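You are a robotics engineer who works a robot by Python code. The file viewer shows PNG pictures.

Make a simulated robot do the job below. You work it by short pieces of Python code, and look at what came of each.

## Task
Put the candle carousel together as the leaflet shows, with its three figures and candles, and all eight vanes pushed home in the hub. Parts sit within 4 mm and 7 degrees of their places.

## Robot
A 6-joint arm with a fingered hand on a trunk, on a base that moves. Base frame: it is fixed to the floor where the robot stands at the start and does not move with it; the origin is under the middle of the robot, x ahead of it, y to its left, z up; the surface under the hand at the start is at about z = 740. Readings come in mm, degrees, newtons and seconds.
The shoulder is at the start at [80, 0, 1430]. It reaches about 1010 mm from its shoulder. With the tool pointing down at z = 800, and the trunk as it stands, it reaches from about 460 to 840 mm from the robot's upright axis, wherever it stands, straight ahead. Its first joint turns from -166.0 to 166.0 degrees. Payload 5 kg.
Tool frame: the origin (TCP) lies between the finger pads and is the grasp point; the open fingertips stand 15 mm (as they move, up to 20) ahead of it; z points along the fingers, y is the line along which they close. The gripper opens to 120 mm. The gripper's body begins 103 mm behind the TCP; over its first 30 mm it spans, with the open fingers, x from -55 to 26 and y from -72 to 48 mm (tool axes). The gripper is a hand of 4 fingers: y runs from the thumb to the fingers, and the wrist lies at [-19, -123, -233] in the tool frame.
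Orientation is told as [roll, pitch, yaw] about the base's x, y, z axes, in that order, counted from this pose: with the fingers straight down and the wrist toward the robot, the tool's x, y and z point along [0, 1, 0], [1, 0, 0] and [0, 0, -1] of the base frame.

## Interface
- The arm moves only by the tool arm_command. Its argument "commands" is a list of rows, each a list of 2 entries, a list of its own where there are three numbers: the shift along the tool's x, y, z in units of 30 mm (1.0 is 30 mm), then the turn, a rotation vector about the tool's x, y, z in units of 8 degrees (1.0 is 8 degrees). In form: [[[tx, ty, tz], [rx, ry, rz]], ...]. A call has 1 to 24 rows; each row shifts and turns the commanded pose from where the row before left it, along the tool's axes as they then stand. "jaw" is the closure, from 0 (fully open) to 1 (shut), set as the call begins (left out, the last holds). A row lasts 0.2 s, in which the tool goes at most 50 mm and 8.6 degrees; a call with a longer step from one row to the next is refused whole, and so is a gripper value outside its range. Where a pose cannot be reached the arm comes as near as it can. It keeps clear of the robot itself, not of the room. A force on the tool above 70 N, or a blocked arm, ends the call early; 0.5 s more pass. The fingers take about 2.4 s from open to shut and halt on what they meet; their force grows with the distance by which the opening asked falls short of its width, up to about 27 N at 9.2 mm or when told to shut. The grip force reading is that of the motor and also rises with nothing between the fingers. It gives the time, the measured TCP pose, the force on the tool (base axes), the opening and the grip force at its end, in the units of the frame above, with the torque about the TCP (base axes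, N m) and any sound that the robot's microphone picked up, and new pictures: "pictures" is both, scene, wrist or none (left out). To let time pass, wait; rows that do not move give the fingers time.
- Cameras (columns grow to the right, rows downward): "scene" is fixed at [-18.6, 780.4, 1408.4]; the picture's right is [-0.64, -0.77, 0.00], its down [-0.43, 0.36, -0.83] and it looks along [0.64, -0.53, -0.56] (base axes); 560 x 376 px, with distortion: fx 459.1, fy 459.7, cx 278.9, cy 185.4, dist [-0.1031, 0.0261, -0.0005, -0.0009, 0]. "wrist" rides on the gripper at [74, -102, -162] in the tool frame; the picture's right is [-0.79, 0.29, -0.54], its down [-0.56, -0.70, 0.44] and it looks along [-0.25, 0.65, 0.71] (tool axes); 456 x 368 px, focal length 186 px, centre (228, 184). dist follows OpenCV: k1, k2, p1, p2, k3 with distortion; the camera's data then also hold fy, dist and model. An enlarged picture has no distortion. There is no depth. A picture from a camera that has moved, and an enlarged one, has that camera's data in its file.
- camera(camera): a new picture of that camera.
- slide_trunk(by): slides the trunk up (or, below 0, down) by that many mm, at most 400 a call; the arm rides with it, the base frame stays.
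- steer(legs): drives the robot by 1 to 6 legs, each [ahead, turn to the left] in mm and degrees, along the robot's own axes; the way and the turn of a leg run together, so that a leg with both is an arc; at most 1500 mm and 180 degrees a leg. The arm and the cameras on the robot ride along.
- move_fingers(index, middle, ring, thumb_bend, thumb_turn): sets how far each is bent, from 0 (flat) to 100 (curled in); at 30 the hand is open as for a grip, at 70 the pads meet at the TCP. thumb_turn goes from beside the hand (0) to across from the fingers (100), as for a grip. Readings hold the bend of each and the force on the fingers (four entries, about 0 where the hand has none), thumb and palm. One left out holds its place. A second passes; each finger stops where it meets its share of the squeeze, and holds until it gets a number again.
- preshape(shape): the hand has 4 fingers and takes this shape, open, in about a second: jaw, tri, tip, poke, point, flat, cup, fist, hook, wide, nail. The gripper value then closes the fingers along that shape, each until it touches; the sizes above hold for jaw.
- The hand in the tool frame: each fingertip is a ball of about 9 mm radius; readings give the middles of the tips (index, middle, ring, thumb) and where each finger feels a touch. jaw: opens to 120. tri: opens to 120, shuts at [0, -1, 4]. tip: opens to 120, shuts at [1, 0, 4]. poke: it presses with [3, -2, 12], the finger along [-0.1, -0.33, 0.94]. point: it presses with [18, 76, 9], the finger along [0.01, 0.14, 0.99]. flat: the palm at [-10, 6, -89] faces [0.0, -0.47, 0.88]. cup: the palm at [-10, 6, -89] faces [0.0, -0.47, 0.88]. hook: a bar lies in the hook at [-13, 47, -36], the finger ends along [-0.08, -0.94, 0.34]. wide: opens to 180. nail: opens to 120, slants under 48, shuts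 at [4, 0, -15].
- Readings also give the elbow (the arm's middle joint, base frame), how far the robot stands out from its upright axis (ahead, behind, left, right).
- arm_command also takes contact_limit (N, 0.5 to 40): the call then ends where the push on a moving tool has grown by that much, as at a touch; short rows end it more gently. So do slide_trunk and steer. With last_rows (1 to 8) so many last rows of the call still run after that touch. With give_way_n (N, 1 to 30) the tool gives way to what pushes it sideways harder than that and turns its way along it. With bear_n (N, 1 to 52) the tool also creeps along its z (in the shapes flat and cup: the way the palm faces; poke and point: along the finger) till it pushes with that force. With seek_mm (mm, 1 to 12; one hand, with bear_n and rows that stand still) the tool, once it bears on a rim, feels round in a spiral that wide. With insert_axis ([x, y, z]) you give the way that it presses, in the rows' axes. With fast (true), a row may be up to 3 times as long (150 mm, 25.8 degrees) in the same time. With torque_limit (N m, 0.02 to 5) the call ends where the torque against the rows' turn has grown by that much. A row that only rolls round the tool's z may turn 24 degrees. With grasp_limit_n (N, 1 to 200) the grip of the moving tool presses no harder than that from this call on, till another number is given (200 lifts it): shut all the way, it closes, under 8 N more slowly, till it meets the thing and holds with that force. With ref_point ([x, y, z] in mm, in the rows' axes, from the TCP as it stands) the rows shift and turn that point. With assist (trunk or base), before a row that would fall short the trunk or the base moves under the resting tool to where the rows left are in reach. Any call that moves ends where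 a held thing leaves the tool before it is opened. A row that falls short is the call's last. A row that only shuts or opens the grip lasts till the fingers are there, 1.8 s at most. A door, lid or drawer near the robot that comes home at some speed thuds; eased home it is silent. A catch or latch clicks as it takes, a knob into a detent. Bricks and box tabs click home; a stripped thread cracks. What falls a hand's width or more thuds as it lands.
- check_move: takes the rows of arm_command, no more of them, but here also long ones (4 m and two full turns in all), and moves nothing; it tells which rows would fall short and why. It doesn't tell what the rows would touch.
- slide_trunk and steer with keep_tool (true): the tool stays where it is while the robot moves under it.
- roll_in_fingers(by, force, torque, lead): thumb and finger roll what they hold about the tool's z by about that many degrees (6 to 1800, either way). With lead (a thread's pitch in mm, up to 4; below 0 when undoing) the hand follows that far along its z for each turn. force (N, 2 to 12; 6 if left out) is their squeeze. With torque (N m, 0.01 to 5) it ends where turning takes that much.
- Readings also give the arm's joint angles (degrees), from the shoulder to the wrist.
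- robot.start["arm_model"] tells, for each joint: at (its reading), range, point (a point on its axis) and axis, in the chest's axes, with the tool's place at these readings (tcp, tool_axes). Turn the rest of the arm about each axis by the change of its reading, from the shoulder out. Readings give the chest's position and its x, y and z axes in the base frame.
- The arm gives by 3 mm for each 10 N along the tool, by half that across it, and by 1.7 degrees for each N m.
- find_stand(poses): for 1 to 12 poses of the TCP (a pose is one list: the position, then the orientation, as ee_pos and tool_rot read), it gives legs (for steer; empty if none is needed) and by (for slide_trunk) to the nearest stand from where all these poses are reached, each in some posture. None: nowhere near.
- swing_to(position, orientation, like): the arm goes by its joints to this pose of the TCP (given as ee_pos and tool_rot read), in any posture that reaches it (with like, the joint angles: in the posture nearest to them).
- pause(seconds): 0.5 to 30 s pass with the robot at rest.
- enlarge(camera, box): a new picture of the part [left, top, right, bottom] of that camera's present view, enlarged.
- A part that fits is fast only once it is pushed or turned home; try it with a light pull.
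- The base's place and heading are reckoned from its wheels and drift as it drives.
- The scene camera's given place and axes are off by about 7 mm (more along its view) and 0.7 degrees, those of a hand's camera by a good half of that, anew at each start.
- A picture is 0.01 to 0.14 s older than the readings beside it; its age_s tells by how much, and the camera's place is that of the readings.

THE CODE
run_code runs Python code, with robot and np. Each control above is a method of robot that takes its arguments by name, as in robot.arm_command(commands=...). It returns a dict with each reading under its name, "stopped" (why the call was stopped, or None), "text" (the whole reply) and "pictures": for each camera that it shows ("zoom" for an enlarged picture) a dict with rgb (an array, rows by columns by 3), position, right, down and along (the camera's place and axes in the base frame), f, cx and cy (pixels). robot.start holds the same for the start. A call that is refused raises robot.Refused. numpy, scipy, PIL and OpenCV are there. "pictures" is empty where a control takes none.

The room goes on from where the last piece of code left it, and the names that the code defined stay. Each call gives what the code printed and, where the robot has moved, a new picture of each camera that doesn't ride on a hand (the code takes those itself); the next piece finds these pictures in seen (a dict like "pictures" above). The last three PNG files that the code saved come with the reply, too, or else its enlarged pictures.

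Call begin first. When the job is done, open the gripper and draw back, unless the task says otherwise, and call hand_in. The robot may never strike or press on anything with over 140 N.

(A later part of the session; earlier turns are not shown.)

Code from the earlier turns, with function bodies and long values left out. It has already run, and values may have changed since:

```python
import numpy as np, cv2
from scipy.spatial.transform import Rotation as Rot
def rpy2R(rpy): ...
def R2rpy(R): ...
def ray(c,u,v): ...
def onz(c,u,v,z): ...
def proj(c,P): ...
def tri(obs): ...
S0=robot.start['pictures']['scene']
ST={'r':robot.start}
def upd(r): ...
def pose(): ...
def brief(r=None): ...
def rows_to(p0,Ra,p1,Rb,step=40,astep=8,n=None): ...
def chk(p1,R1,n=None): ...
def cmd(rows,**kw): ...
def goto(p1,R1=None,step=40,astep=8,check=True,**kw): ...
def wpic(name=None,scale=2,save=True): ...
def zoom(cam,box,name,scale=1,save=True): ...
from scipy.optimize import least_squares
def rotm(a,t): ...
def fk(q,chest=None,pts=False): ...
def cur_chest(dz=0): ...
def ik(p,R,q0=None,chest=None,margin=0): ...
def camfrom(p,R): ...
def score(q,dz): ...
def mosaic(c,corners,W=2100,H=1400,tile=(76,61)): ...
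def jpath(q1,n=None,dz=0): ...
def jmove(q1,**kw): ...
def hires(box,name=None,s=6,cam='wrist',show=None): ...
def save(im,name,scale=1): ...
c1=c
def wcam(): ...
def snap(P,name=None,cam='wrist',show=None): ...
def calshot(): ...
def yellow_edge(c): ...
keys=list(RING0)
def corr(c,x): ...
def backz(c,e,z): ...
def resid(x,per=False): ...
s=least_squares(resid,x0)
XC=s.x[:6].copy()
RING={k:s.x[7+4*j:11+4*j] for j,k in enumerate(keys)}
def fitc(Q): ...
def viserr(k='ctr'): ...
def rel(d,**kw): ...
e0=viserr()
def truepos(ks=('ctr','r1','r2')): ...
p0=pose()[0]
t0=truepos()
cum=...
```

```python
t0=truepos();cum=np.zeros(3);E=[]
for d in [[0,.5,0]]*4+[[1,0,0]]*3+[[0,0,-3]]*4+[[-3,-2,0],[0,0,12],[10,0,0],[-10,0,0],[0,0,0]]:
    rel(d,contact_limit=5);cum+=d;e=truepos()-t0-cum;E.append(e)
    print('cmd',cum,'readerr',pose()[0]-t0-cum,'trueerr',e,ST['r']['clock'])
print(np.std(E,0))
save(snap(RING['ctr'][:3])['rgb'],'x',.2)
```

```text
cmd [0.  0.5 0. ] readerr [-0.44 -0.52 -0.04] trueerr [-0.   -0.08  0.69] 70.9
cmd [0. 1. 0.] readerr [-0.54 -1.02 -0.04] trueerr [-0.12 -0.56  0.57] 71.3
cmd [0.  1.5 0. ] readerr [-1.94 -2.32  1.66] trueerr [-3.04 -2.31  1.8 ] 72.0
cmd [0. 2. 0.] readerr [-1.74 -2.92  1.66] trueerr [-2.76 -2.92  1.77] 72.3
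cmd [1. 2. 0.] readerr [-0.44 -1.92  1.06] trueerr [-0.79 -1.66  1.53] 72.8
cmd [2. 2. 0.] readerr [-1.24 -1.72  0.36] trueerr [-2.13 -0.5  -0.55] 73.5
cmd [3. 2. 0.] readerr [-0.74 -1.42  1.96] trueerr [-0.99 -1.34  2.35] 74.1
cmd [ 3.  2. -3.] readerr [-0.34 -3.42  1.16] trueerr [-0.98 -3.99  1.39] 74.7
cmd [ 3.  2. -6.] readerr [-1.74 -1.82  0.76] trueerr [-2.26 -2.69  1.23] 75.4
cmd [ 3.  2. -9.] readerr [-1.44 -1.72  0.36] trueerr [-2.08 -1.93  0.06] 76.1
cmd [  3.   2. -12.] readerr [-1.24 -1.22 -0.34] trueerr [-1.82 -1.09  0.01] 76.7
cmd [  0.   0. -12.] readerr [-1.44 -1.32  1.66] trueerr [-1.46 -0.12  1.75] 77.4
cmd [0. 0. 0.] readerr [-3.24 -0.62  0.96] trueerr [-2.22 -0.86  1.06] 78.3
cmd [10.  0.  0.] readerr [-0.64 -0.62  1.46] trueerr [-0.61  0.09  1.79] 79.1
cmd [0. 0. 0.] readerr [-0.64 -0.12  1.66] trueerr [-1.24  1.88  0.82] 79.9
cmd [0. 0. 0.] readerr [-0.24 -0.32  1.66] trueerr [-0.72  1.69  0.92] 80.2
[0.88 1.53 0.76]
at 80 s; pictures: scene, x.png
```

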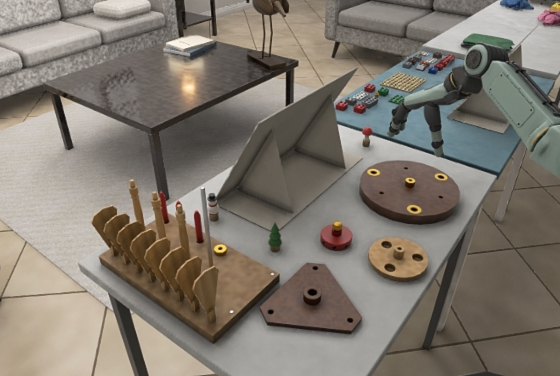

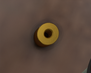

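```python
CP={'p':pose()[0].copy(),'R':pose()[1].copy(),'n':1}
def resync():
    p,R=pose();CP['p']=p.copy();CP['R']=R.copy();CP['n']=1
KNOWN=set(robot.start.keys())|{'joints allow a turn about the tool\'s z of'}
def extra(r):
    for k in r:
        if k not in KNOWN: print('  >>',k,':',r[k])
def cmd(rows,**kw):
    r=upd(robot.arm_command(commands=rows,**kw))
    if r['stopped'] and not QUIET[0]: print('STOPPED:',r['stopped'])
    extra(r)
    p,R=CP['p'].copy(),CP['R'].copy()
    for t,w_ in rows:
        p=p+R@np.array(t)*30;R=R@Rot.from_rotvec(np.radians(np.array(w_)*8)).as_matrix()
    pm,Rm=pose();moved=np.linalg.norm(p-CP['p'])>1
    if r['stopped'] or any(k in kw for k in('bear_n','give_way_n','seek_mm','assist')) or np.linalg.norm(pm-p)>8: resync()
    else:
        g=0
        if moved and np.linalg.norm(r['force'])<4:
            CP['n']+=1;g=max(1/CP['n'],0.2 if np.linalg.norm(p-CP['p'])>60 else 0.1)
        CP['p']=p+g*(pm-p);CP['R']=R@Rot.from_rotvec(g*Rot.from_matrix(R.T@Rm).as_rotvec()).as_matrix()
    return r
QUIET=[False]
def asR(R):
    if R is None: return CP['R']
    return rpy2R(R) if np.shape(R)==(3,) else np.array(R)
def goto(p1,R1=None,step=40,astep=8,check=True,**kw):
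    p1=np.array(p1,float);R1=asR(R1)
    rows=rows_to(CP['p'],CP['R'],p1,R1,step,astep)
    if check and 'assist' not in kw:
        c=robot.check_move(commands=rows if len(rows)<=24 else rows_to(CP['p'],CP['R'],p1,R1,n=24))
        if 'every row is in reach' not in c['text']: raise RuntimeError('unreachable: '+c['text'])
    for i in range(0,len(rows),24):
        r=cmd(rows[i:i+24],**kw)
        if r['stopped']: break
    return r
def rel(d,**kw): return goto(CP['p']+np.array(d,float),**kw)
def trunk(by,**kw):
    r=upd(robot.slide_trunk(by=float(by),**kw));resync()
    if r['stopped']:print('STOPPED',r['stopped'])
    return r
def wc(c): return corr(c,XC)
def topview(c,ctr,z,half=100,res=0.25):
    "rectified view of plane z: up = +x, left = +y"
    n=int(2*half/res);ii,jj=np.meshgrid(np.arange(n),np.arange(n),indexing='ij')
    P=np.stack([ctr[0]+half-ii*res,ctr[1]+half-jj*res,np.full(ii.shape,z)],-1).reshape(-1,3)
    uv=proj(c,P).reshape(n,n,2).astype(np.float32)
    return cv2.remap(c['rgb'],uv[...,0],uv[...,1],cv2.INTER_LINEAR)
goto([500,0,900],[0,10,10]);goto([480,110,890],[0,10,20]);brief()
c2=wc(hires([20,130,250,368],'c2',s=4,show=1))
```

```text
t 82.7 pos [477.1, 106.0, 889.2] rot [0.5, 9.9, 19.9] F [-0.3, 0.3, 0.5] M [-0.06, 0.03, 0.02] w 119.9 gf 0.0 stop None snd None
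at 83 s; pictures: scene, c2.png
```

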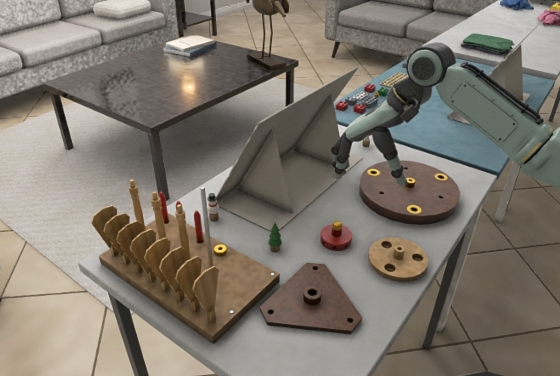

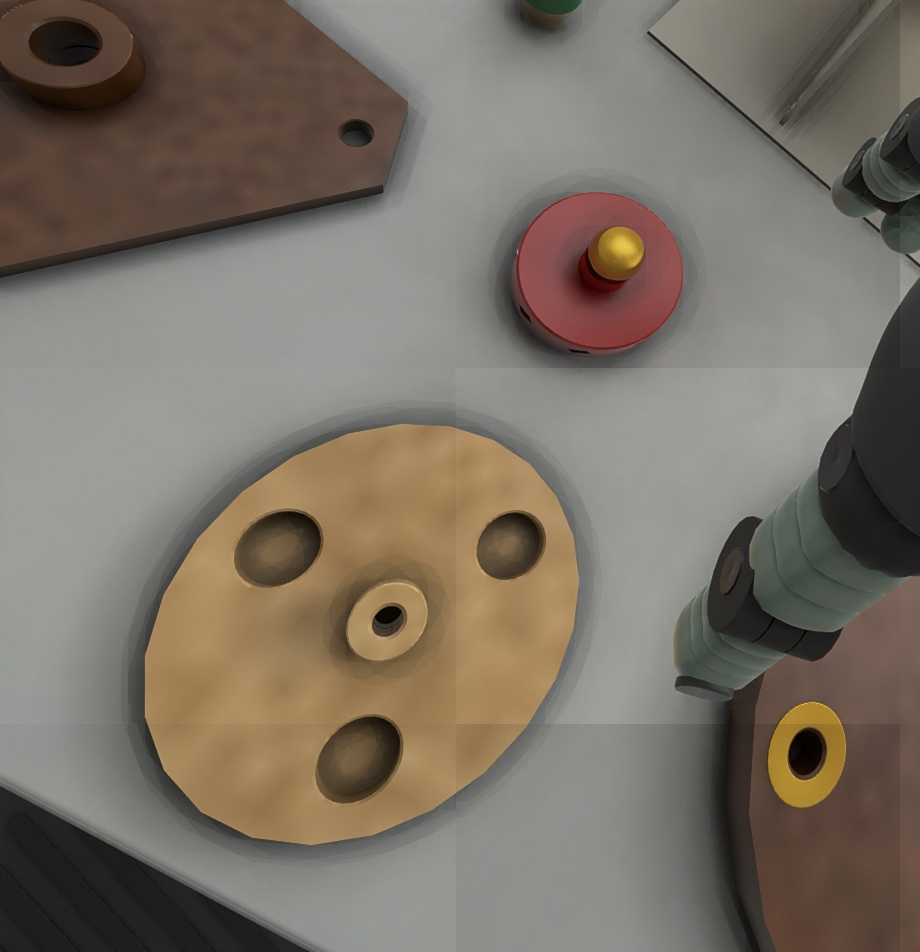

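```python
goto([420,290,900],[0,5,45]);brief();print(ST['r']['joint angles'])
c3=wc(hires([0,60,250,340],'c3',s=4,show=1))
```

```text
t 84.4 pos [417.9, 293.8, 902.5] rot [0.1, 4.9, 45.0] F [-0.4, -0.4, 1.4] M [0.01, 0.03, -0.04] w 119.9 gf 0.0 stop None snd None
[-36.5, -2.2, 0.0, 116.5, 4.6, -82.6, -7.8]
at 84 s; pictures: scene, c3.png
```

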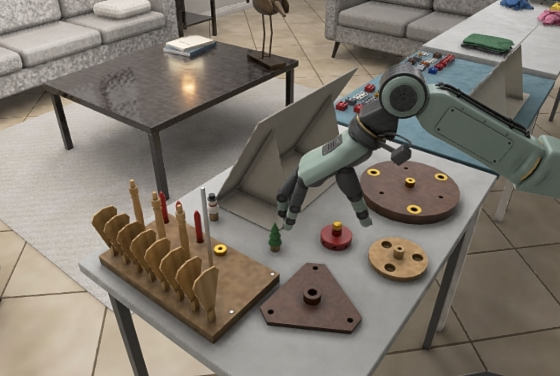

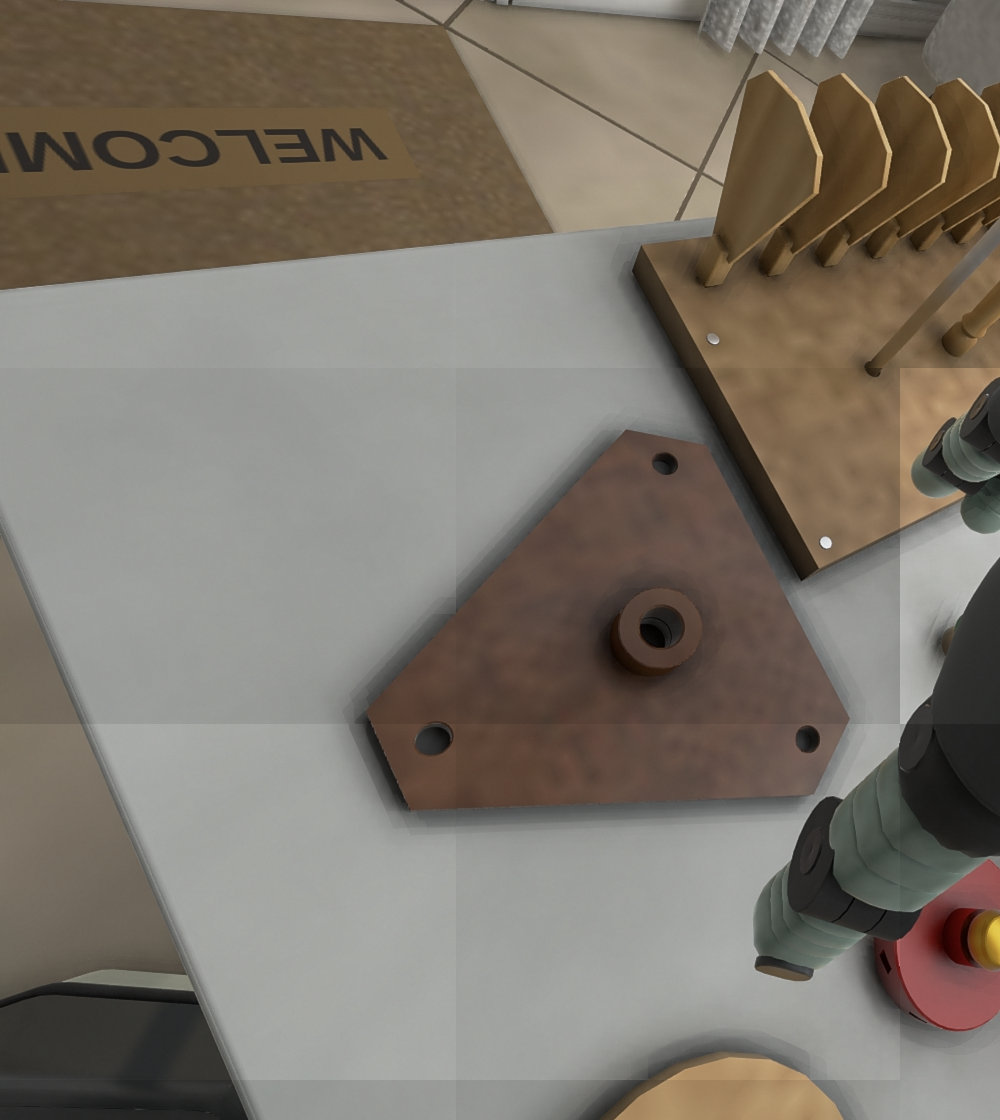

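```python
cs1=hires([85,170,250,330],'s1',s=6,cam='scene',show=1)
goto([440,300,1020],[0,0,30]);goto([560,330,1030],[0,-5,0]);brief();print(ST['r']['joint angles'])
c4=wc(hires([0,60,220,290],'c4',s=5,show=1))
cs2=hires([255,205,440,290],'s2',s=6,cam='scene',show=1)
```

```text
t 87.0 pos [558.8, 326.9, 1031.1] rot [0.0, -5.0, 0.0] F [-0.6, 0.2, 1.0] M [0.0, -0.04, -0.01] w 119.9 gf 0.1 stop None snd None
[-42.4, 18.3, 0.0, 109.6, -26.8, -93.6, 32.1]
at 87 s; pictures: scene, s1.png, c4.png, s2.png
```

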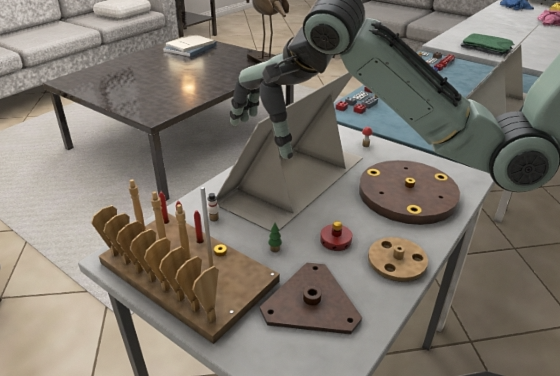

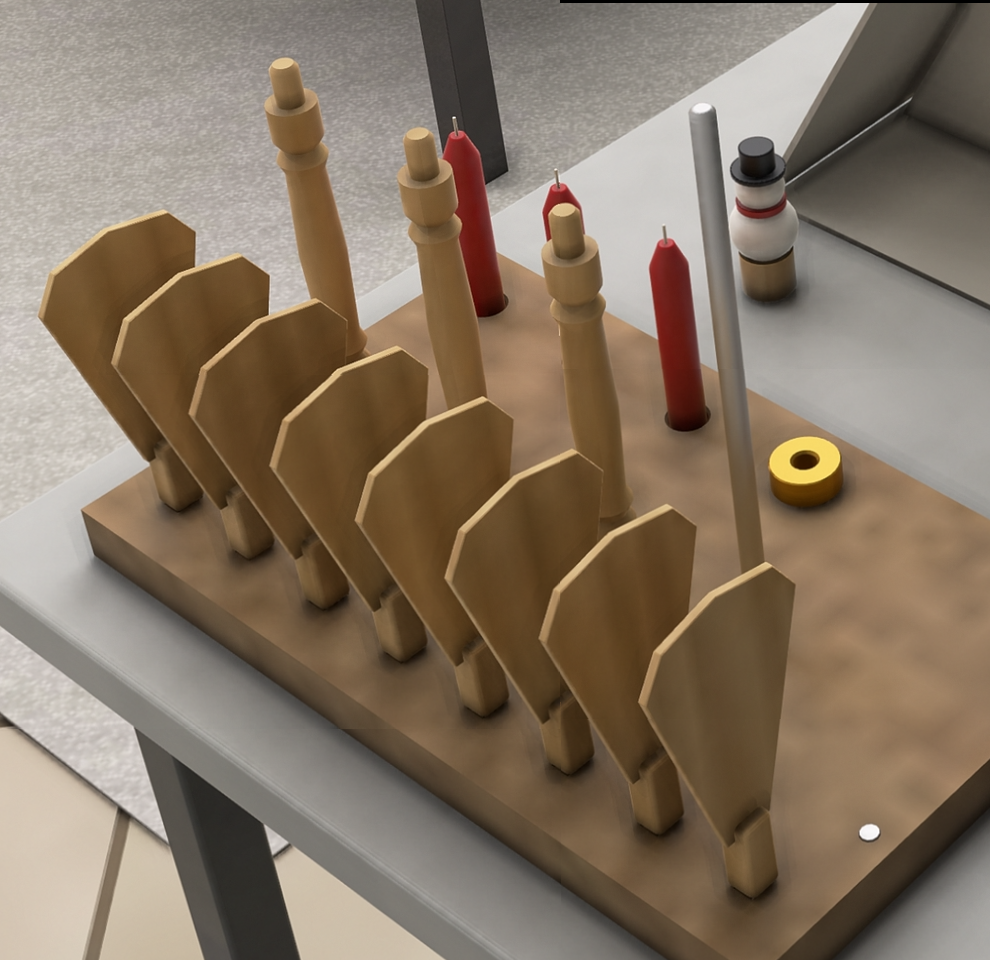

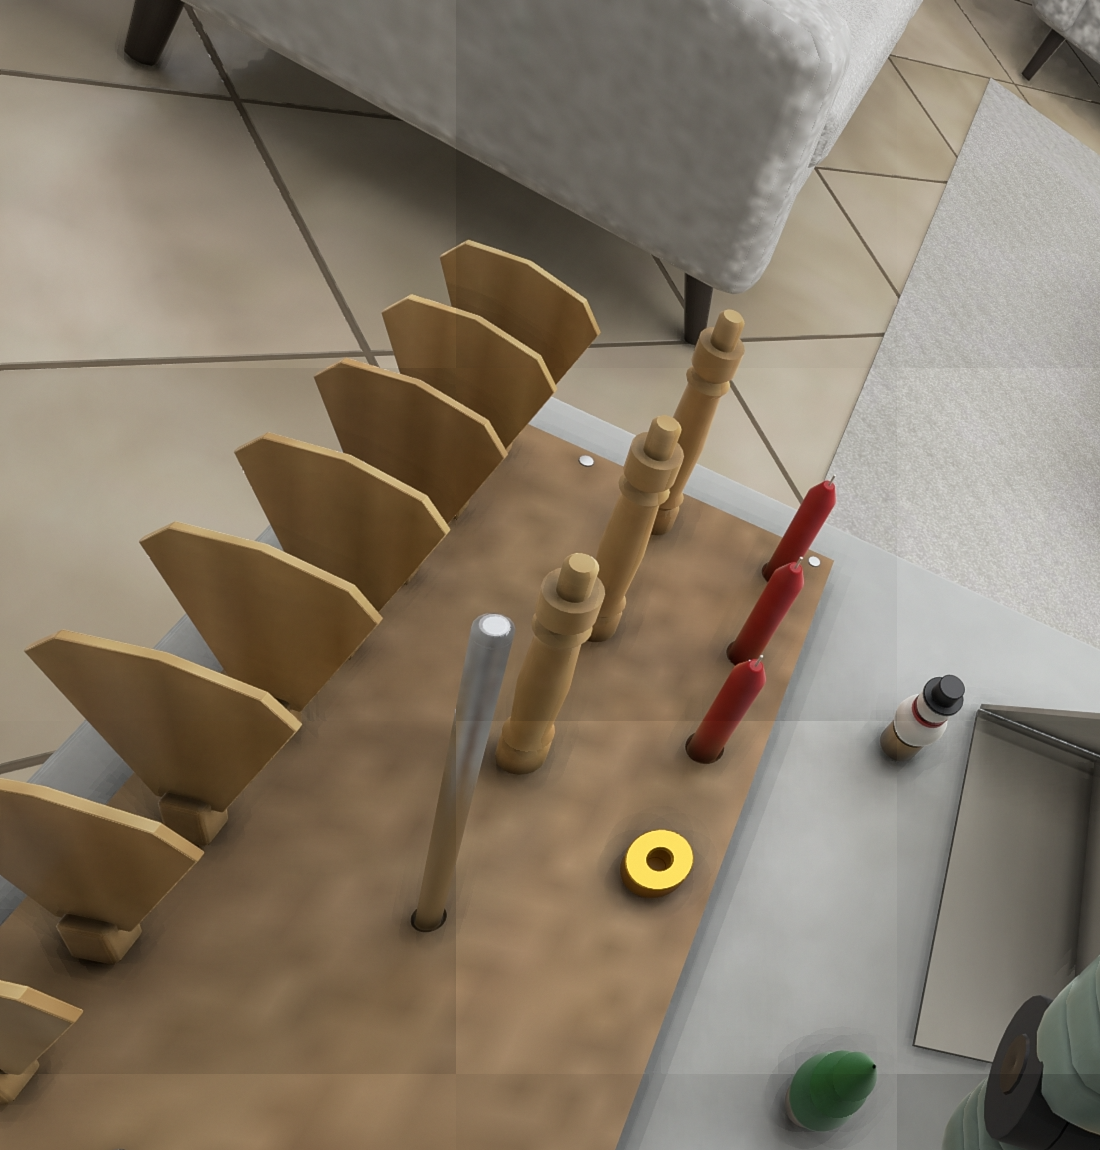

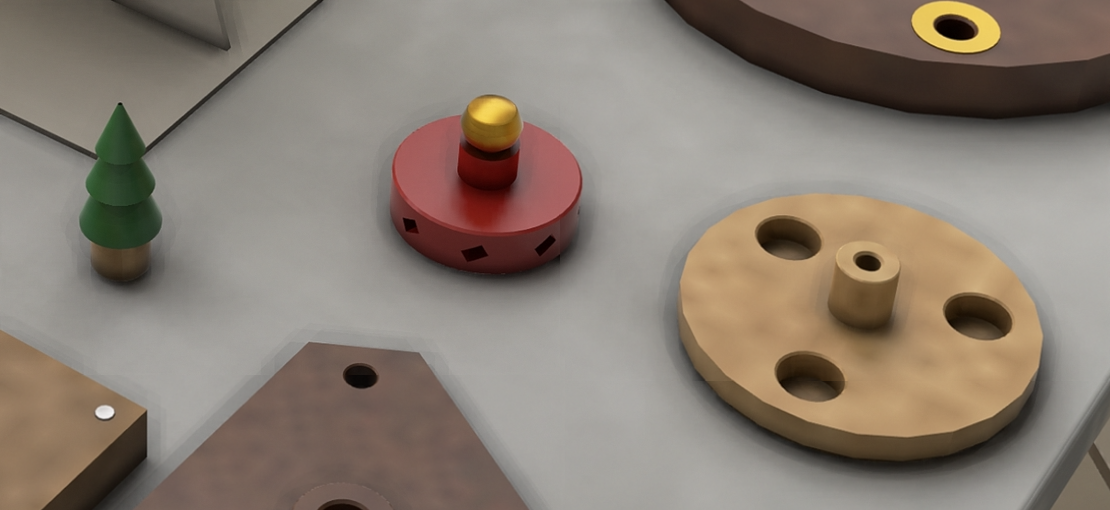

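```python
cs3=hires([355,120,465,225],'s3',s=6,cam='scene',show=0.8)
cs4=hires([255,255,370,340],'s4',s=6,cam='scene',show=0.8)
goto([640,400,1040],[0,-10,0]);brief()
c5=wc(hires([0,100,220,330],'c5',s=5,show=1))
```

```text
t 88.1 pos [639.6, 398.9, 1038.0] rot [-0.2, -10.1, 0.1] F [-0.1, 0.4, 0.6] M [0.02, 0.01, -0.01] w 119.9 gf 0.0 stop None snd None
at 88 s; pictures: scene, s3.png, s4.png, c5.png
```

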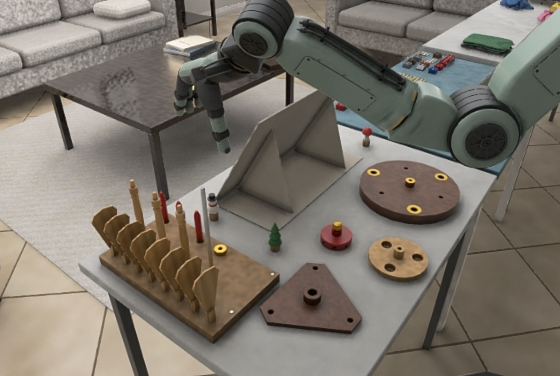

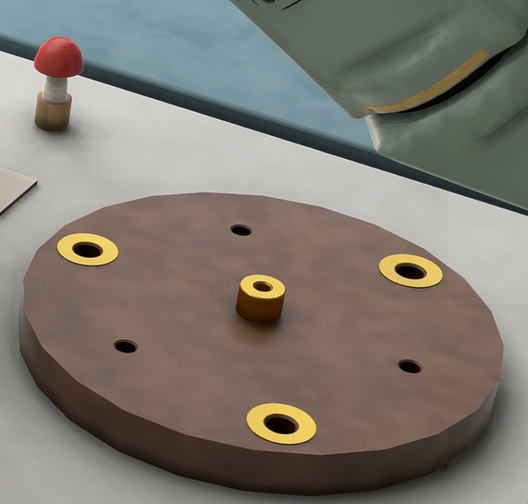

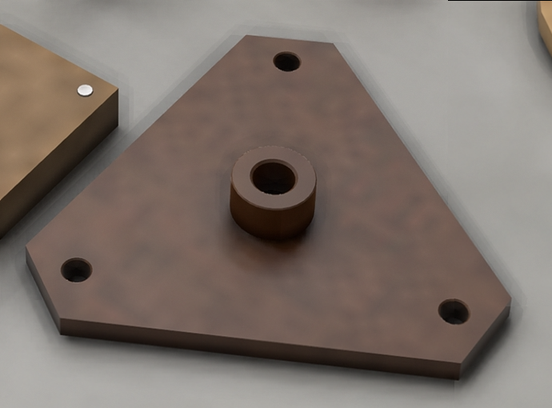

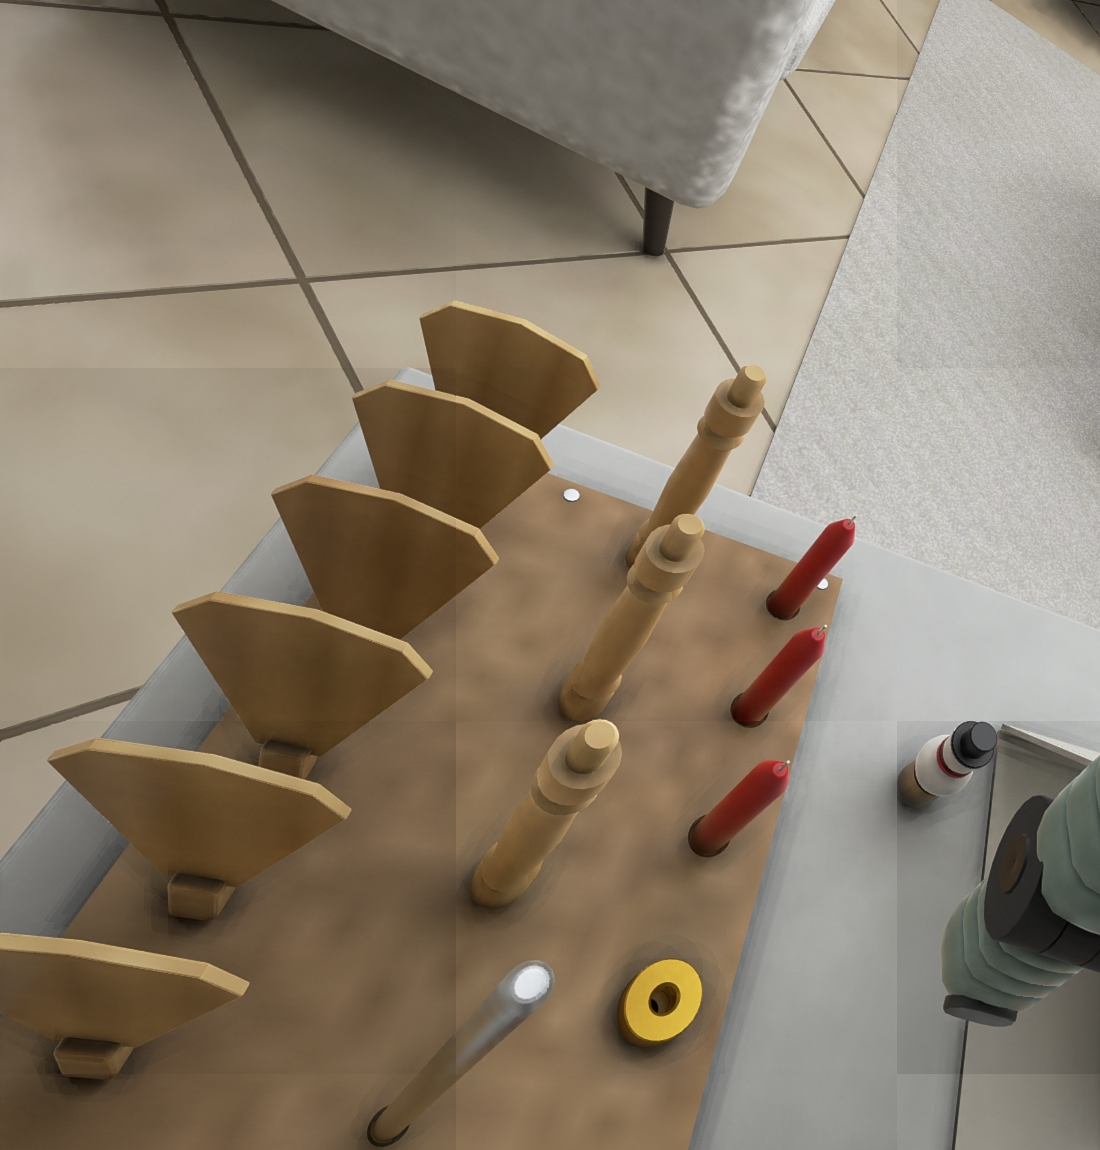

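```python
c1c=wc(c1)
F={
'rod':[('cs1',703,108),('c4',494,625),('c5',532,982)],
'P1':[('cs1',565,210),('c4',582,565),('c5',600,734)],
'P2':[('cs1',418,134),('c4',665,426),('c5',687,526)],
'P3':[('cs1',284,64),('c4',731,318),('c5',753,375)],
'C1':[('cs1',665,243),('c4',757,663),('c5',781,768)],
'C2':[('cs1',558,187),('c4',796,567),('c5',819,634)],
'C3':[('cs1',456,133),('c4',829,485),('c5',849,524)],
'bush':[('cs1',805,460),('c4',660,859),('c5',664,999)],
'snow':[('cs1',756,146),('c4',952,686),('c5',981,738)],
'tree':[('cs2',120,103),('c4',874,1067)],
'rodhole':[('c3',873,369),('c4',428,920),('c5',387,1126)],
'dotNL':[('cs1',869,832),('c3',713,339)],
'dotNR':[('cs2',105,412),('c3',826,542),('cs4',85/.8,90/.8)],
'dotFL':[('c4',586,461),('c5',571,495)],
'th1':[('cs2',361,376),('c2',356,132),('c3',807,739),('cs4',287/.8,61/.8)],
'th2':[('c3',665,463),('cs4',76.5/.8,269.5/.8)],
'th3':[('c3',434,738),('cs4',454/.8,311/.8)],
'tboss':[('c2',65,42),('c3',662,626),('cs4',273.5/.8,176/.8)],
'dboss':[('cs2',867,262),('c2',388,620)],
'dh1':[('cs2',789,238),('c2',511,544)],
'dh2':[('cs2',978,316),('c2',359,759)],
'dh3':[('cs2',810,376),('c2',279,547)],
'ball':[('cs2',492,122),('c2',616,253)],
'ctr':[('cs3',262/.8,286.5/.8),('c1c',635,638)],
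'r1':[('cs3',87.5/.8,249.5/.8),('c1c',700,382)],
'r2':[('cs3',281.5/.8,423.5/.8),('cs2',956,27),('c1c',233,793),('c2',807,753)],
'r3':[('cs3',410.5/.8,270.5/.8),('c1c',819,846)],
'h1':[('cs3',125.5/.8,346/.8),('c1c',457,469)],
'h2':[('cs3',409.5/.8,366.5/.8),('c1c',528,963)],
}
CAMS={k:globals()[k] for k in['cs1','cs2','cs3','cs4','c1c','c2','c3','c4','c5']}
wk=['c1c','c2','c3','c4','c5'];fk_=list(F)
def camx(x,k):
    return corr(CAMS[k],x[:6]) if k.startswith('cs') else corr(CAMS[k],x[6+6*wk.index(k):12+6*wk.index(k)])
def res2(x,pr=False):
    cs={k:camx(x,k) for k in CAMS};o=[]
    for j,k in enumerate(fk_):
        P=x[36+3*j:39+3*j];e=np.concatenate([proj(cs[a],P)-[u,v] for a,u,v in F[k]]);o.append(e/0.8)
        if k in RING:o.append((P-RING[k][:3])/0.6)
        if pr:print(k,P,np.round(e,1))
    o.append((x[6:36].reshape(5,6)/[.6,.6,.6,.1,.1,.1]).ravel())
    return np.concatenate(o)
x0=np.r_[np.zeros(36),np.concatenate([tri([(CAMS[a],u,v) for a,u,v in F[k]])[0] for k in fk_])]
sb=least_squares(res2,x0,loss='soft_l1');print(sb.x[:36].reshape(6,6));res2(sb.x,True)
XS=sb.x[:6].copy();LM={k:sb.x[36+3*j:39+3*j].copy() for j,k in enumerate(fk_)}
def sc(c): return corr(c,XS)
for k in CAMS: globals()[k+'b']=camx(sb.x,k)
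```

```text
[[ 6.81 -3.85  4.97 -0.11  0.18 -0.4 ]
 [ 0.59 -0.34  0.01  0.04  0.07  0.01]
 [-0.46 -0.15 -0.2  -0.01 -0.08  0.13]
 [-0.26  0.03  0.16  0.   -0.06  0.03]
 [ 0.21 -0.19  0.42  0.01 -0.08  0.27]
 [-0.87  0.41 -0.03  0.11 -0.   -0.01]]
rod [550.94 461.23 973.53] [-0.4 -0.4  0.6  0.4 -0.5  0. ]
P1 [618.74 476.83 904.98] [-0.4  0.2  0.  -0.8  0.3  1.3]
P2 [686.   493.24 904.93] [ 0.2  0.5 -0.3 -1.7  0.6  0.3]
P3 [754.28 508.95 904.3 ] [-0.3 -0.1 -0.2 -0.2  0.3  0.5]
C1 [663.97 419.96 838.18] [ 0.  -0.3  0.1  2.1 -0.5 -0.7]
C2 [717.39 432.48 838.11] [ 0.  -0.3  0.4  0.7 -0.8 -0.4]
C3 [770.6  445.26 838.6 ] [ 0.3  0.2  0.3 -0.3 -0.3 -0.2]
bush [603.86 406.2  770.34] [ 0.1 -0.2  0.2  0.6 -0.5 -0.4]
snow [732.66 340.62 807.12] [ 0.  -0.2 -1.   1.   0.4 -0.7]
tree [558.12 297.44 812.78] [ 0.5 -0.  -0.2 -0.5]
rodhole [549.2  460.35 761.17] [-0.7  0.  -0.3 -0.9  0.5  0.3]
dotNL [458.37 480.12 760.77] [ 0.3  0.3  0.8 -0.3]
dotNR [485.36 363.49 761.39] [-0.3 -0.1 -0.8  0.3 -0.  -0.2]
dotFL [763.   551.4  759.07] [-0.2  0.1  0.2 -0.1]
th1 [453.02 277.33 749.19] [-0.3 -0.6 -0.1  0.6 -0.2 -0.2 -0.   0.1]
th2 [421.91 419.09 748.82] [ 0.2 -0.1  0.1  0.1]
th3 [314.78 320.94 749.69] [ 0. -0.  0.  0.]
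tboss [396.77 339.17 767.14] [ 0.  -0.5  0.2  0.3  0.2  0.3]
dboss [363.69 123.49 775.57] [ 0.4  0.   0.  -0.3]
dh1 [403.16 112.71 753.55] [-0.6 -0.1 -0.1  0.6]
dh2 [334.5   94.24 754.26] [ 0.3 -0.  -0.  -0.2]
dh3 [353.08 162.87 753.83] [-0.3 -0.  -0.   0.2]
ball [493.37 175.67 782.58] [ 0.3  0.2  0.2 -0.4]
ctr [503.27 -97.2  781.67] [ 0.3  0.6  0.1 -0.2]
r1 [601.85 -74.03 765.92] [ 0.5  0.2  0.1 -0.8]
r2 [433.25 -23.37 766.41] [-0.3  0.3  0.  -0.1  0.2 -0.  -0.3  0.1]
r3 [ 473.44 -194.23  767.95] [-0.1 -0.7 -0.4  0.2]
h1 [527.44 -17.26 765.28] [ 0.1  0.   0.  -0.1]
h2 [ 422.1  -116.81  765.63] [-0.9  0.   0.2  0.4]
at 88 s; pictures: none, as the robot has not moved
```

```python
goto([520,300,1040],[0,0,30]);goto([420,260,900],[0,0,50]);brief()
def jaw(j,**kw): return cmd([[[0,0,0],[0,0,0]]],jaw=float(j),**kw)
def shape(s): return upd(robot.preshape(shape=s))
def sshot(P,hw=47,hh=31,s=6):
    u,v=proj(sc(S0),P);return sc(hires([u-hw,v-hh,u+hw,v+hh],s=s,cam='scene'))
def hstack(ims):
    h=max(i.shape[0] for i in ims);return np.hstack([np.pad(i,((0,h-i.shape[0]),(0,2),(0,0))) for i in ims])
def vstack(ims):
    w_=max(i.shape[1] for i in ims);return np.vstack([np.pad(i,((0,2),(0,w_-i.shape[1]),(0,0))) for i in ims])
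top=[];bot=[]
for sh in ['jaw','tri','tip','nail']:
    shape(sh)
    for j in (0.6,0.75,0.9):
        r=jaw(j);print(sh,j,r['gripper_width'],r['finger_force'],r['bend'],r['fingertips'])
    p,R=pose()
    top.append(sshot(p+R@[0,-10,-50],45,50,s=4)['rgb']);bot.append(hires([170,130,290,270],s=3)['rgb'])
save(vstack([hstack(top),hstack(bot)]),'x')
```

```text
t 91.2 pos [421.3, 259.1, 899.0] rot [0.1, 0.0, 50.0] F [0.3, -0.2, 0.3] M [-0.02, -0.01, 0.02] w 119.9 gf 0.0 stop None snd None
  >> mean force : [0.11, 0.09, -0.07]
jaw 0.6 47.9 0.1 [55.0, 54.0, 54.0, 54.0, 100.0] [[7.8, 32.0, 4.7], [-13.9, 32.0, 3.6], [-35.1, 33.8, 0.3], [0.4, -34.0, 4.2]]
  >> mean force : [-0.1, 0.09, -0.21]
jaw 0.75 29.7 0.0 [60.0, 60.0, 60.0, 60.0, 100.0] [[7.9, 23.9, 4.3], [-15.1, 23.8, 4.5], [-34.6, 24.3, -0.1], [-0.1, -23.3, 3.0]]
  >> mean force : [0.0, -0.09, 0.16]
jaw 0.9 12.0 0.1 [66.0, 66.0, 66.0, 66.0, 100.0] [[7.4, 14.9, 5.3], [-13.8, 14.2, 5.3], [-34.6, 15.7, -0.5], [-0.1, -13.1, 2.9]]
  >> mean force : [0.05, 0.11, 0.1]
tri 0.6 48.2 0.2 [54.0, 54.0, 95.0, 54.0, 100.0] [[11.2, 32.8, 5.5], [-11.1, 32.4, 5.4], [-33.2, -7.5, -65.2], [0.3, -33.4, 3.1]]
  >> mean force : [-0.45, 0.1, 0.38]
tri 0.75 28.1 0.0 [61.0, 61.0, 95.0, 60.0, 100.0] [[10.7, 22.8, 5.5], [-11.3, 22.1, 5.3], [-33.1, -7.6, -66.2], [0.0, -22.9, 3.2]]
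  >> mean force : [0.07, 0.01, 0.09]
tri 0.9 13.2 0.1 [66.0, 66.0, 95.0, 66.0, 100.0] [[10.4, 15.5, 3.7], [-11.1, 14.7, 3.8], [-32.6, -8.3, -64.9], [0.3, -16.6, 3.0]]
  >> mean force : [-0.17, -0.06, 0.03]
tip 0.6 49.1 0.0 [54.0, 93.0, 95.0, 53.0, 100.0] [[0.2, 32.7, 5.4], [-10.5, -3.8, -54.9], [-32.6, -8.3, -64.9], [0.4, -34.0, 2.2]]
  >> mean force : [-0.02, -0.05, -0.09]
tip 0.75 29.4 0.2 [60.0, 93.0, 95.0, 61.0, 100.0] [[1.7, 22.7, 4.2], [-10.5, -3.8, -54.9], [-32.6, -8.3, -64.9], [-0.1, -24.2, 2.9]]
  >> mean force : [-0.09, 0.34, 0.01]
tip 0.9 13.4 0.1 [71.0, 95.0, 97.0, 65.0, 100.0] [[3.0, 7.4, 1.4], [-11.0, -3.5, -58.7], [-33.4, -7.8, -68.0], [-0.3, -8.1, 0.9]]
  >> mean force : [-0.2, 0.03, 0.09]
nail 0.6 49.2 0.0 [63.0, 93.0, 95.0, 43.0, 100.0] [[3.1, 32.8, -13.9], [-10.9, -4.7, -55.5], [-33.0, -8.5, -65.9], [2.0, -32.9, -15.5]]
  >> mean force : [-0.03, 0.08, 0.21]
nail 0.75 30.6 0.1 [71.0, 93.0, 95.0, 48.0, 100.0] [[4.3, 24.2, -14.9], [-10.9, -4.7, -55.5], [-33.0, -8.5, -65.9], [2.8, -25.3, -17.0]]
  >> mean force : [0.13, -0.11, 0.05]
nail 0.9 11.9 0.0 [74.0, 93.0, 95.0, 48.0, 100.0] [[4.9, 15.0, -14.8], [-10.9, -4.7, -55.5], [-33.0, -8.5, -65.9], [3.5, -15.7, -17.0]]
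at 114 s; pictures: scene, x.png
```

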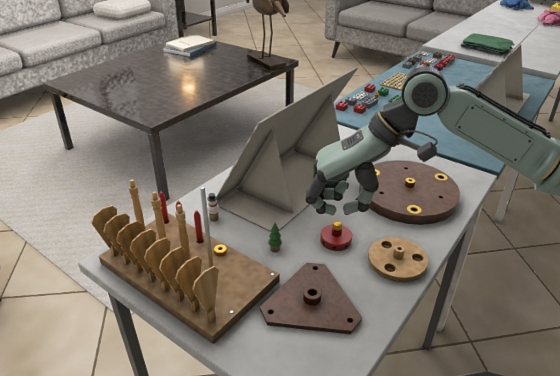

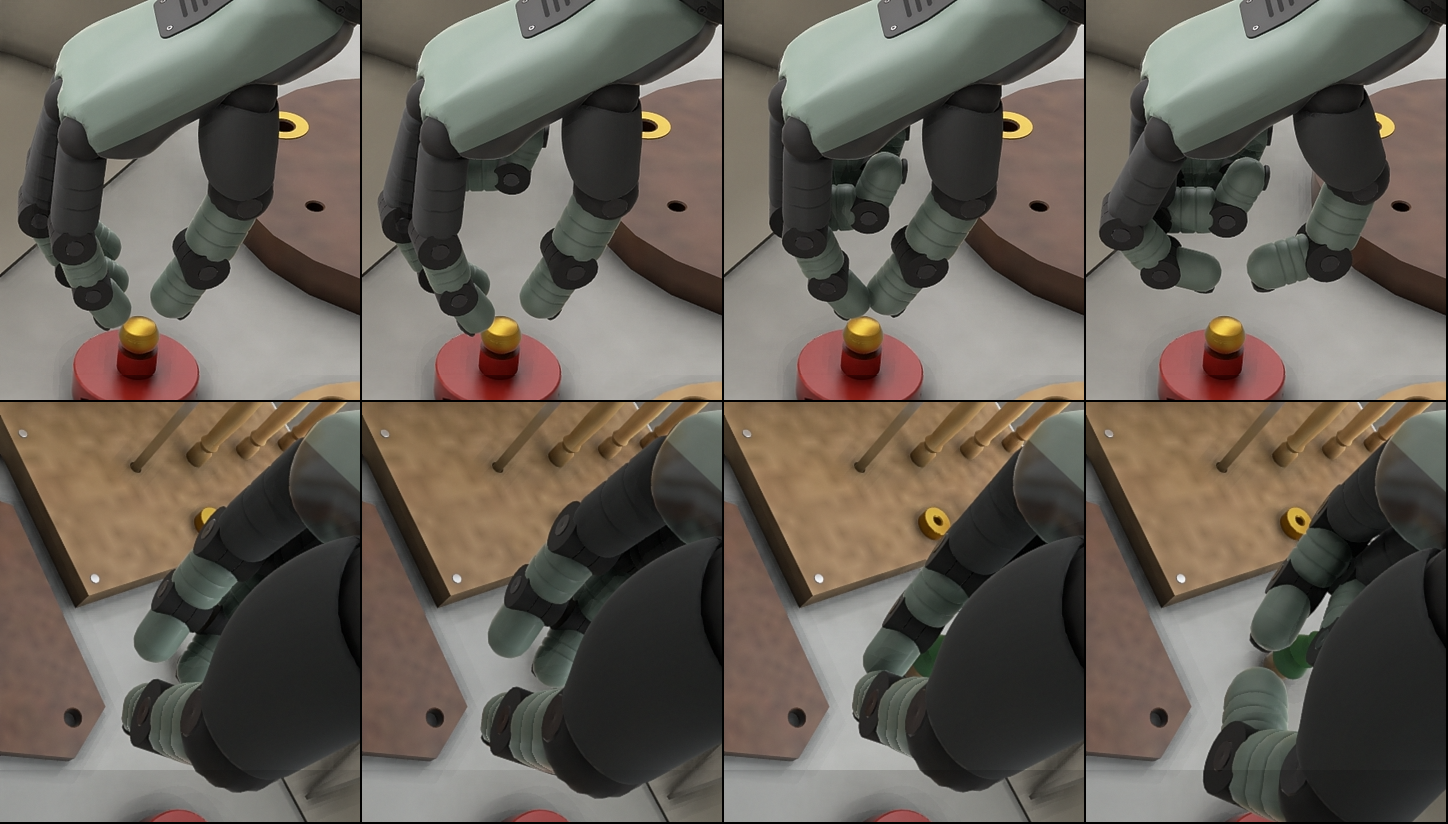

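```python
shape('tri');jaw(0.68)
def draw(c,pts=(),circles=(),lines=(),col=(0,255,0)):
    im=np.ascontiguousarray(c['rgb'].copy())
    def ip(uv): return tuple(int(round(a*8)) for a in uv)
    for P in pts: cv2.circle(im,ip(proj(c,P)),16,col,-1,cv2.LINE_AA,3)
    for ci in circles:
        P,r=ci[:2];n=np.array(ci[2] if len(ci)>2 else [0,0,1.]);a=np.cross(n,[1,0.01,0.02]);a/=np.linalg.norm(a);b=np.cross(n,a)
        t=np.linspace(0,2*np.pi,37)[:,None];uv=proj(c,np.array(P)+r*(np.cos(t)*a+np.sin(t)*b))
        for q_ in uv: cv2.circle(im,ip(q_),6,col,-1,cv2.LINE_AA,3)
    for a,b in lines: cv2.line(im,ip(proj(c,a)),ip(proj(c,b)),col,1,cv2.LINE_AA,3)
    return im
def wshot(P,hw=38,hh=30.6,s=6):
    u,v=proj(wc(wcam()),P);u=min(max(u,hw),456-hw);v=min(max(v,hh),368-hh)
    return wc(hires([u-hw,v-hh,u+hw,v+hh],s=s))
def tips():
    p,R=pose();return np.array([p+R@np.array(t) for t in ST['r']['fingertips']])
def place_for(Pobj,R,off): return np.array(Pobj,float)-asR(R)@np.array(off,float)
Rr=rpy2R([0,0,40])
goto([470,350,1010],Rr)
goto(place_for([550.8,461.1,1005],Rr,[0,3,0]),Rr);brief()
a=wshot(LM['rod'],45,45);b=sshot(LM['rod']+[0,0,10],40,45)
save(hstack([draw(a,[LM['rod']]+list(tips()[[0,1,3]])),draw(b,[LM['rod']]+list(tips()[[0,1,3]]))]),'x')
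```

```text
>> mean force : [0.07, 0.04, -0.03]
t 120.5 pos [550.6, 459.1, 1006.4] rot [0.1, 0.0, 39.8] F [-0.7, 0.6, -0.4] M [0.01, 0.0, 0.02] w 38.4 gf 0.2 stop None snd None
at 120 s; pictures: scene, x.png
```

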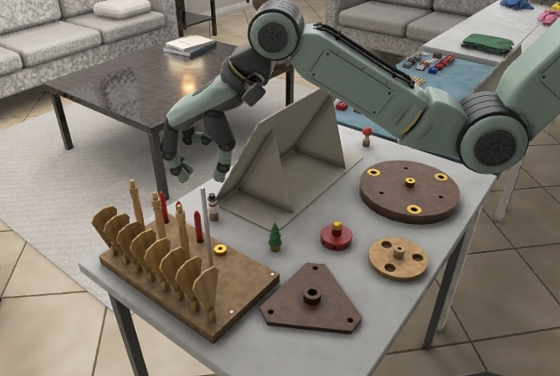

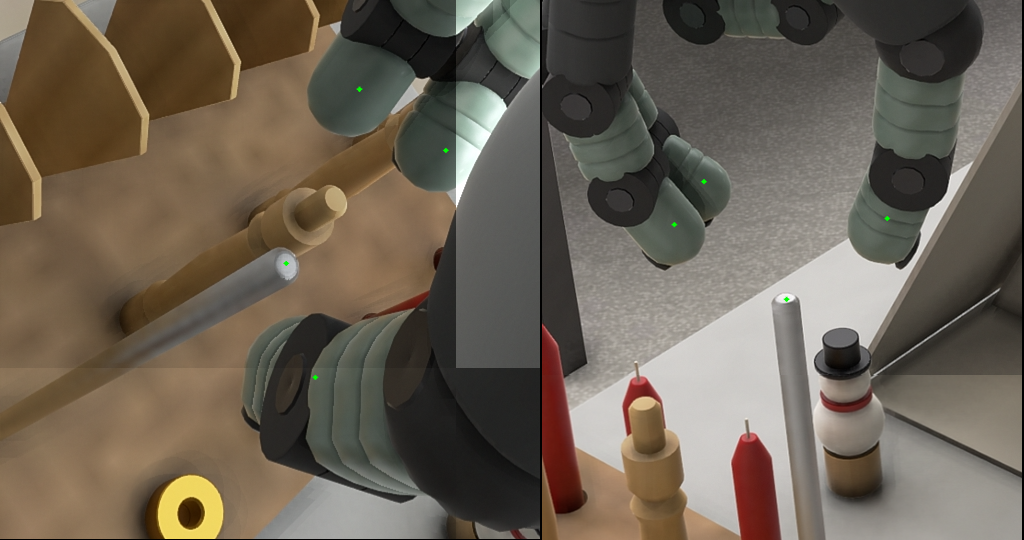

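```python
KNOWN|={'mean force'}
def hand():
    r=ST['r'];print('w',r['gripper_width'],'gf',r['finger_force'],'ff',r['finger forces'],'tips',r['fingertips'],'F',r['force'],'M',r['moment'])
goto(place_for([550.7,461.1,952],Rr,[0,3,0]),Rr,contact_limit=4);brief()
jaw(0.82);hand()
jaw(1,grasp_limit_n=8);hand()
cmd([[[0,0,0],[0,0,0]]]*4);hand()
P=pose()[0]
a=wshot(P,45,45);b=sshot(P,40,45)
save(hstack([draw(a,[LM['rod']]),draw(b,[LM['rod']])]),'x')
```

```text
t 123.7 pos [550.1, 458.9, 954.7] rot [0.1, 0.0, 39.8] F [0.0, 0.2, 0.2] M [0.03, -0.02, 0.02] w 38.4 gf 0.0 stop None snd None
w 22.7 gf 0.0 ff [0.1, 0.1, 0.0, 0.0, 0.0, 0.0] tips [[10.3, 17.7, 4.0], [-10.3, 20.0, 4.0], [-33.0, -7.6, -66.2], [0.8, -18.6, 3.3]] F [-0.2, 0.6, -0.2] M [0.03, -0.03, -0.05]
  >> touch : [[4.1, 3.7, 4.8], [-4.2, 6.1, 5.7], None, [1.2, -0.2, 4.3]]
w 0.0 gf 8.1 ff [1.6, 1.7, 0.0, 0.0, 1.9, 0.0] tips [[10.5, 5.4, 4.7], [-11.1, 8.2, 5.3], [-32.6, -8.8, -66.2], [1.2, -8.0, 3.2]] F [0.8, -0.2, -0.3] M [0.01, 0.02, 0.0]
  >> touch : [[4.4, 10.4, -14.4], [-3.9, 8.0, 1.8], None, [0.4, 2.9, 2.9]]
w 0.0 gf 6.8 ff [3.7, 4.0, 0.0, 0.0, 2.9, 0.0] tips [[9.4, 2.6, 4.2], [-11.1, 7.0, 3.4], [-32.4, -5.2, -79.0], [-0.6, -3.4, 1.1]] F [1.0, -0.2, 0.3] M [-0.05, -0.03, 0.01]
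at 128 s; pictures: scene, x.png
```

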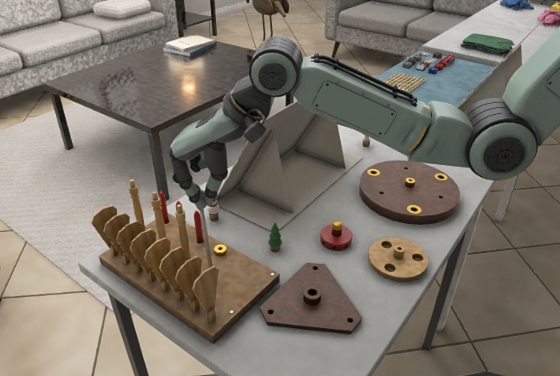

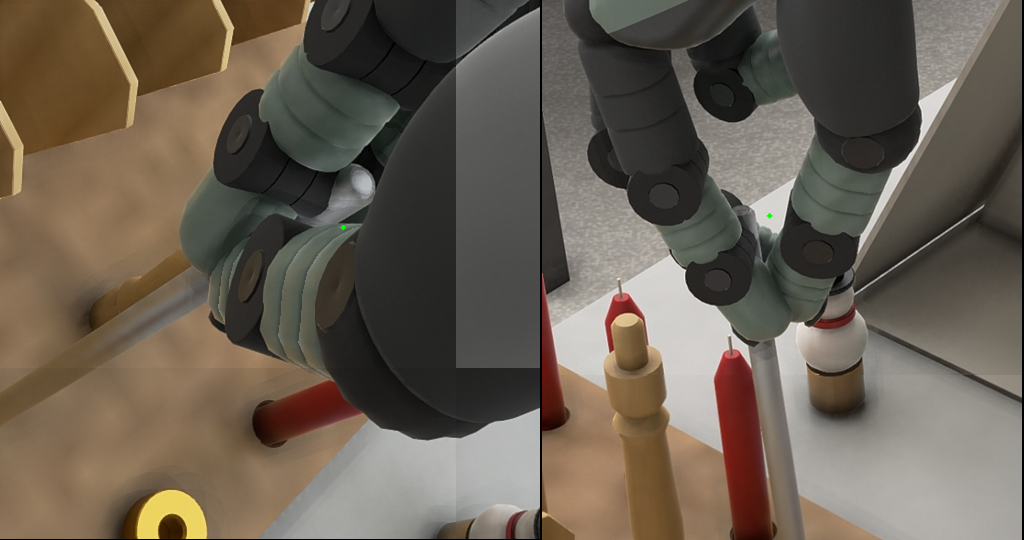

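```python
KNOWN|={'touch'}
def hand():
    r=ST['r'];t=r['fingertips'];print('w',r['gripper_width'],'gf',r['finger_force'],'ff',r['finger forces'][:5],'tips',t[0],t[1],t[3],'touch',r.get('touch'),'F',r['force'],'M',r['moment'])
def still(n=3,**kw): return cmd([[[0,0,0],[0,0,0]]]*n,**kw)
jaw(0.7);hand()
rel([0,0,45]);shape('tip');jaw(0.72);hand()
P=pose()[0]
a=wshot(LM['rod'],45,45);b=sshot(LM['rod']+[0,0,10],40,45)
save(hstack([draw(a,[LM['rod']]),draw(b,[LM['rod']])]),'x')
```

```text
w 36.8 gf 0.1 ff [0.0, 0.1, 0.0, 0.0, 0.1] tips [11.1, 27.4, 5.3] [-10.8, 27.6, 4.7] [0.1, -27.6, 3.7] touch None F [0.5, -0.5, 0.6] M [-0.01, 0.02, -0.02]
w 33.6 gf 0.0 ff [0.0, 0.1, 0.1, 0.0, 0.0] tips [0.4, 24.9, 5.4] [-11.4, -3.3, -56.7] [0.8, -27.3, 2.7] touch None F [-0.8, -0.1, 1.0] M [-0.01, -0.02, 0.05]
at 133 s; pictures: scene, x.png
```

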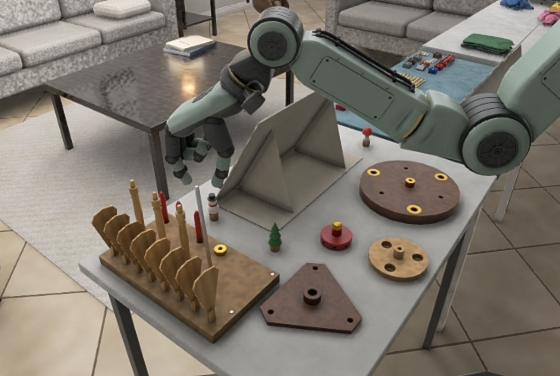

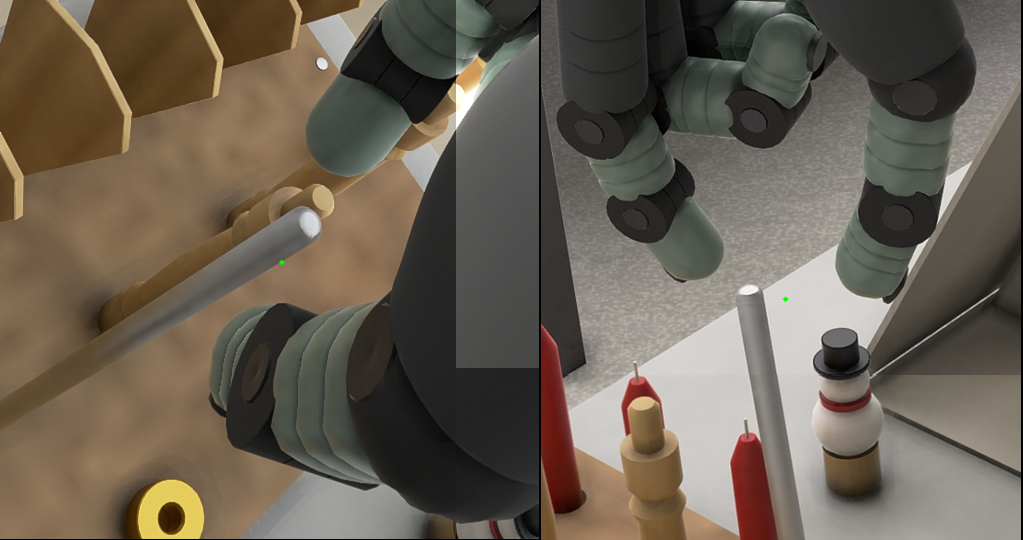

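```python
top,e=tri([(a,308,222),(b,749-542,291)]);print(top,e)
hole=LM['rodhole']
g=top+(hole-top)*(top[2]-955)/(top[2]-hole[2]);print(g)
goto(place_for([g[0],g[1],1000],Rr,[1,0,0]),Rr)
goto(place_for(g,Rr,[1,0,4]),Rr,contact_limit=4);brief()
jaw(0.8);hand()
jaw(1,grasp_limit_n=8);hand()
still(4);hand()
P=pose()[0]
a=wshot(P,45,45);b=sshot(P,40,45)
save(hstack([draw(a,[top]),draw(b,[top])]),'x')
```

```text
[561.73 466.71 972.7 ] [0.14 0.14]
[560.68 466.18 955.  ]
t 135.7 pos [561.5, 464.9, 955.6] rot [0.1, 0.0, 39.8] F [-0.3, 0.2, 0.4] M [0.0, 0.02, -0.01] w 33.4 gf 0.1 stop None snd None
w 24.9 gf 0.0 ff [0.0, 0.1, 0.0, 0.0, 0.1] tips [0.7, 19.1, 3.9] [-12.4, -4.3, -55.5] [-0.4, -20.4, 2.5] touch None F [-0.1, 0.5, 0.5] M [0.0, -0.02, -0.01]
w 6.2 gf 7.4 ff [5.8, 0.0, 0.0, 0.1, 6.1] tips [2.8, 9.3, 4.8] [-12.2, -3.9, -62.2] [0.0, -13.5, 3.2] touch [[1.2, 3.4, 3.7], None, None, [-0.8, -5.1, 3.3]] F [-0.9, -0.2, -0.6] M [0.0, -0.03, -0.03]
w 4.7 gf 8.2 ff [6.3, 0.0, 0.0, 0.1, 6.5] tips [2.8, 9.3, 4.8] [-11.7, -3.1, -69.1] [0.0, -13.5, 3.2] touch [[-0.3, 2.9, 4.2], None, None, [-0.3, -5.3, 4.4]] F [0.0, -0.5, 0.4] M [0.02, 0.01, 0.01]
at 140 s; pictures: scene, x.png
```

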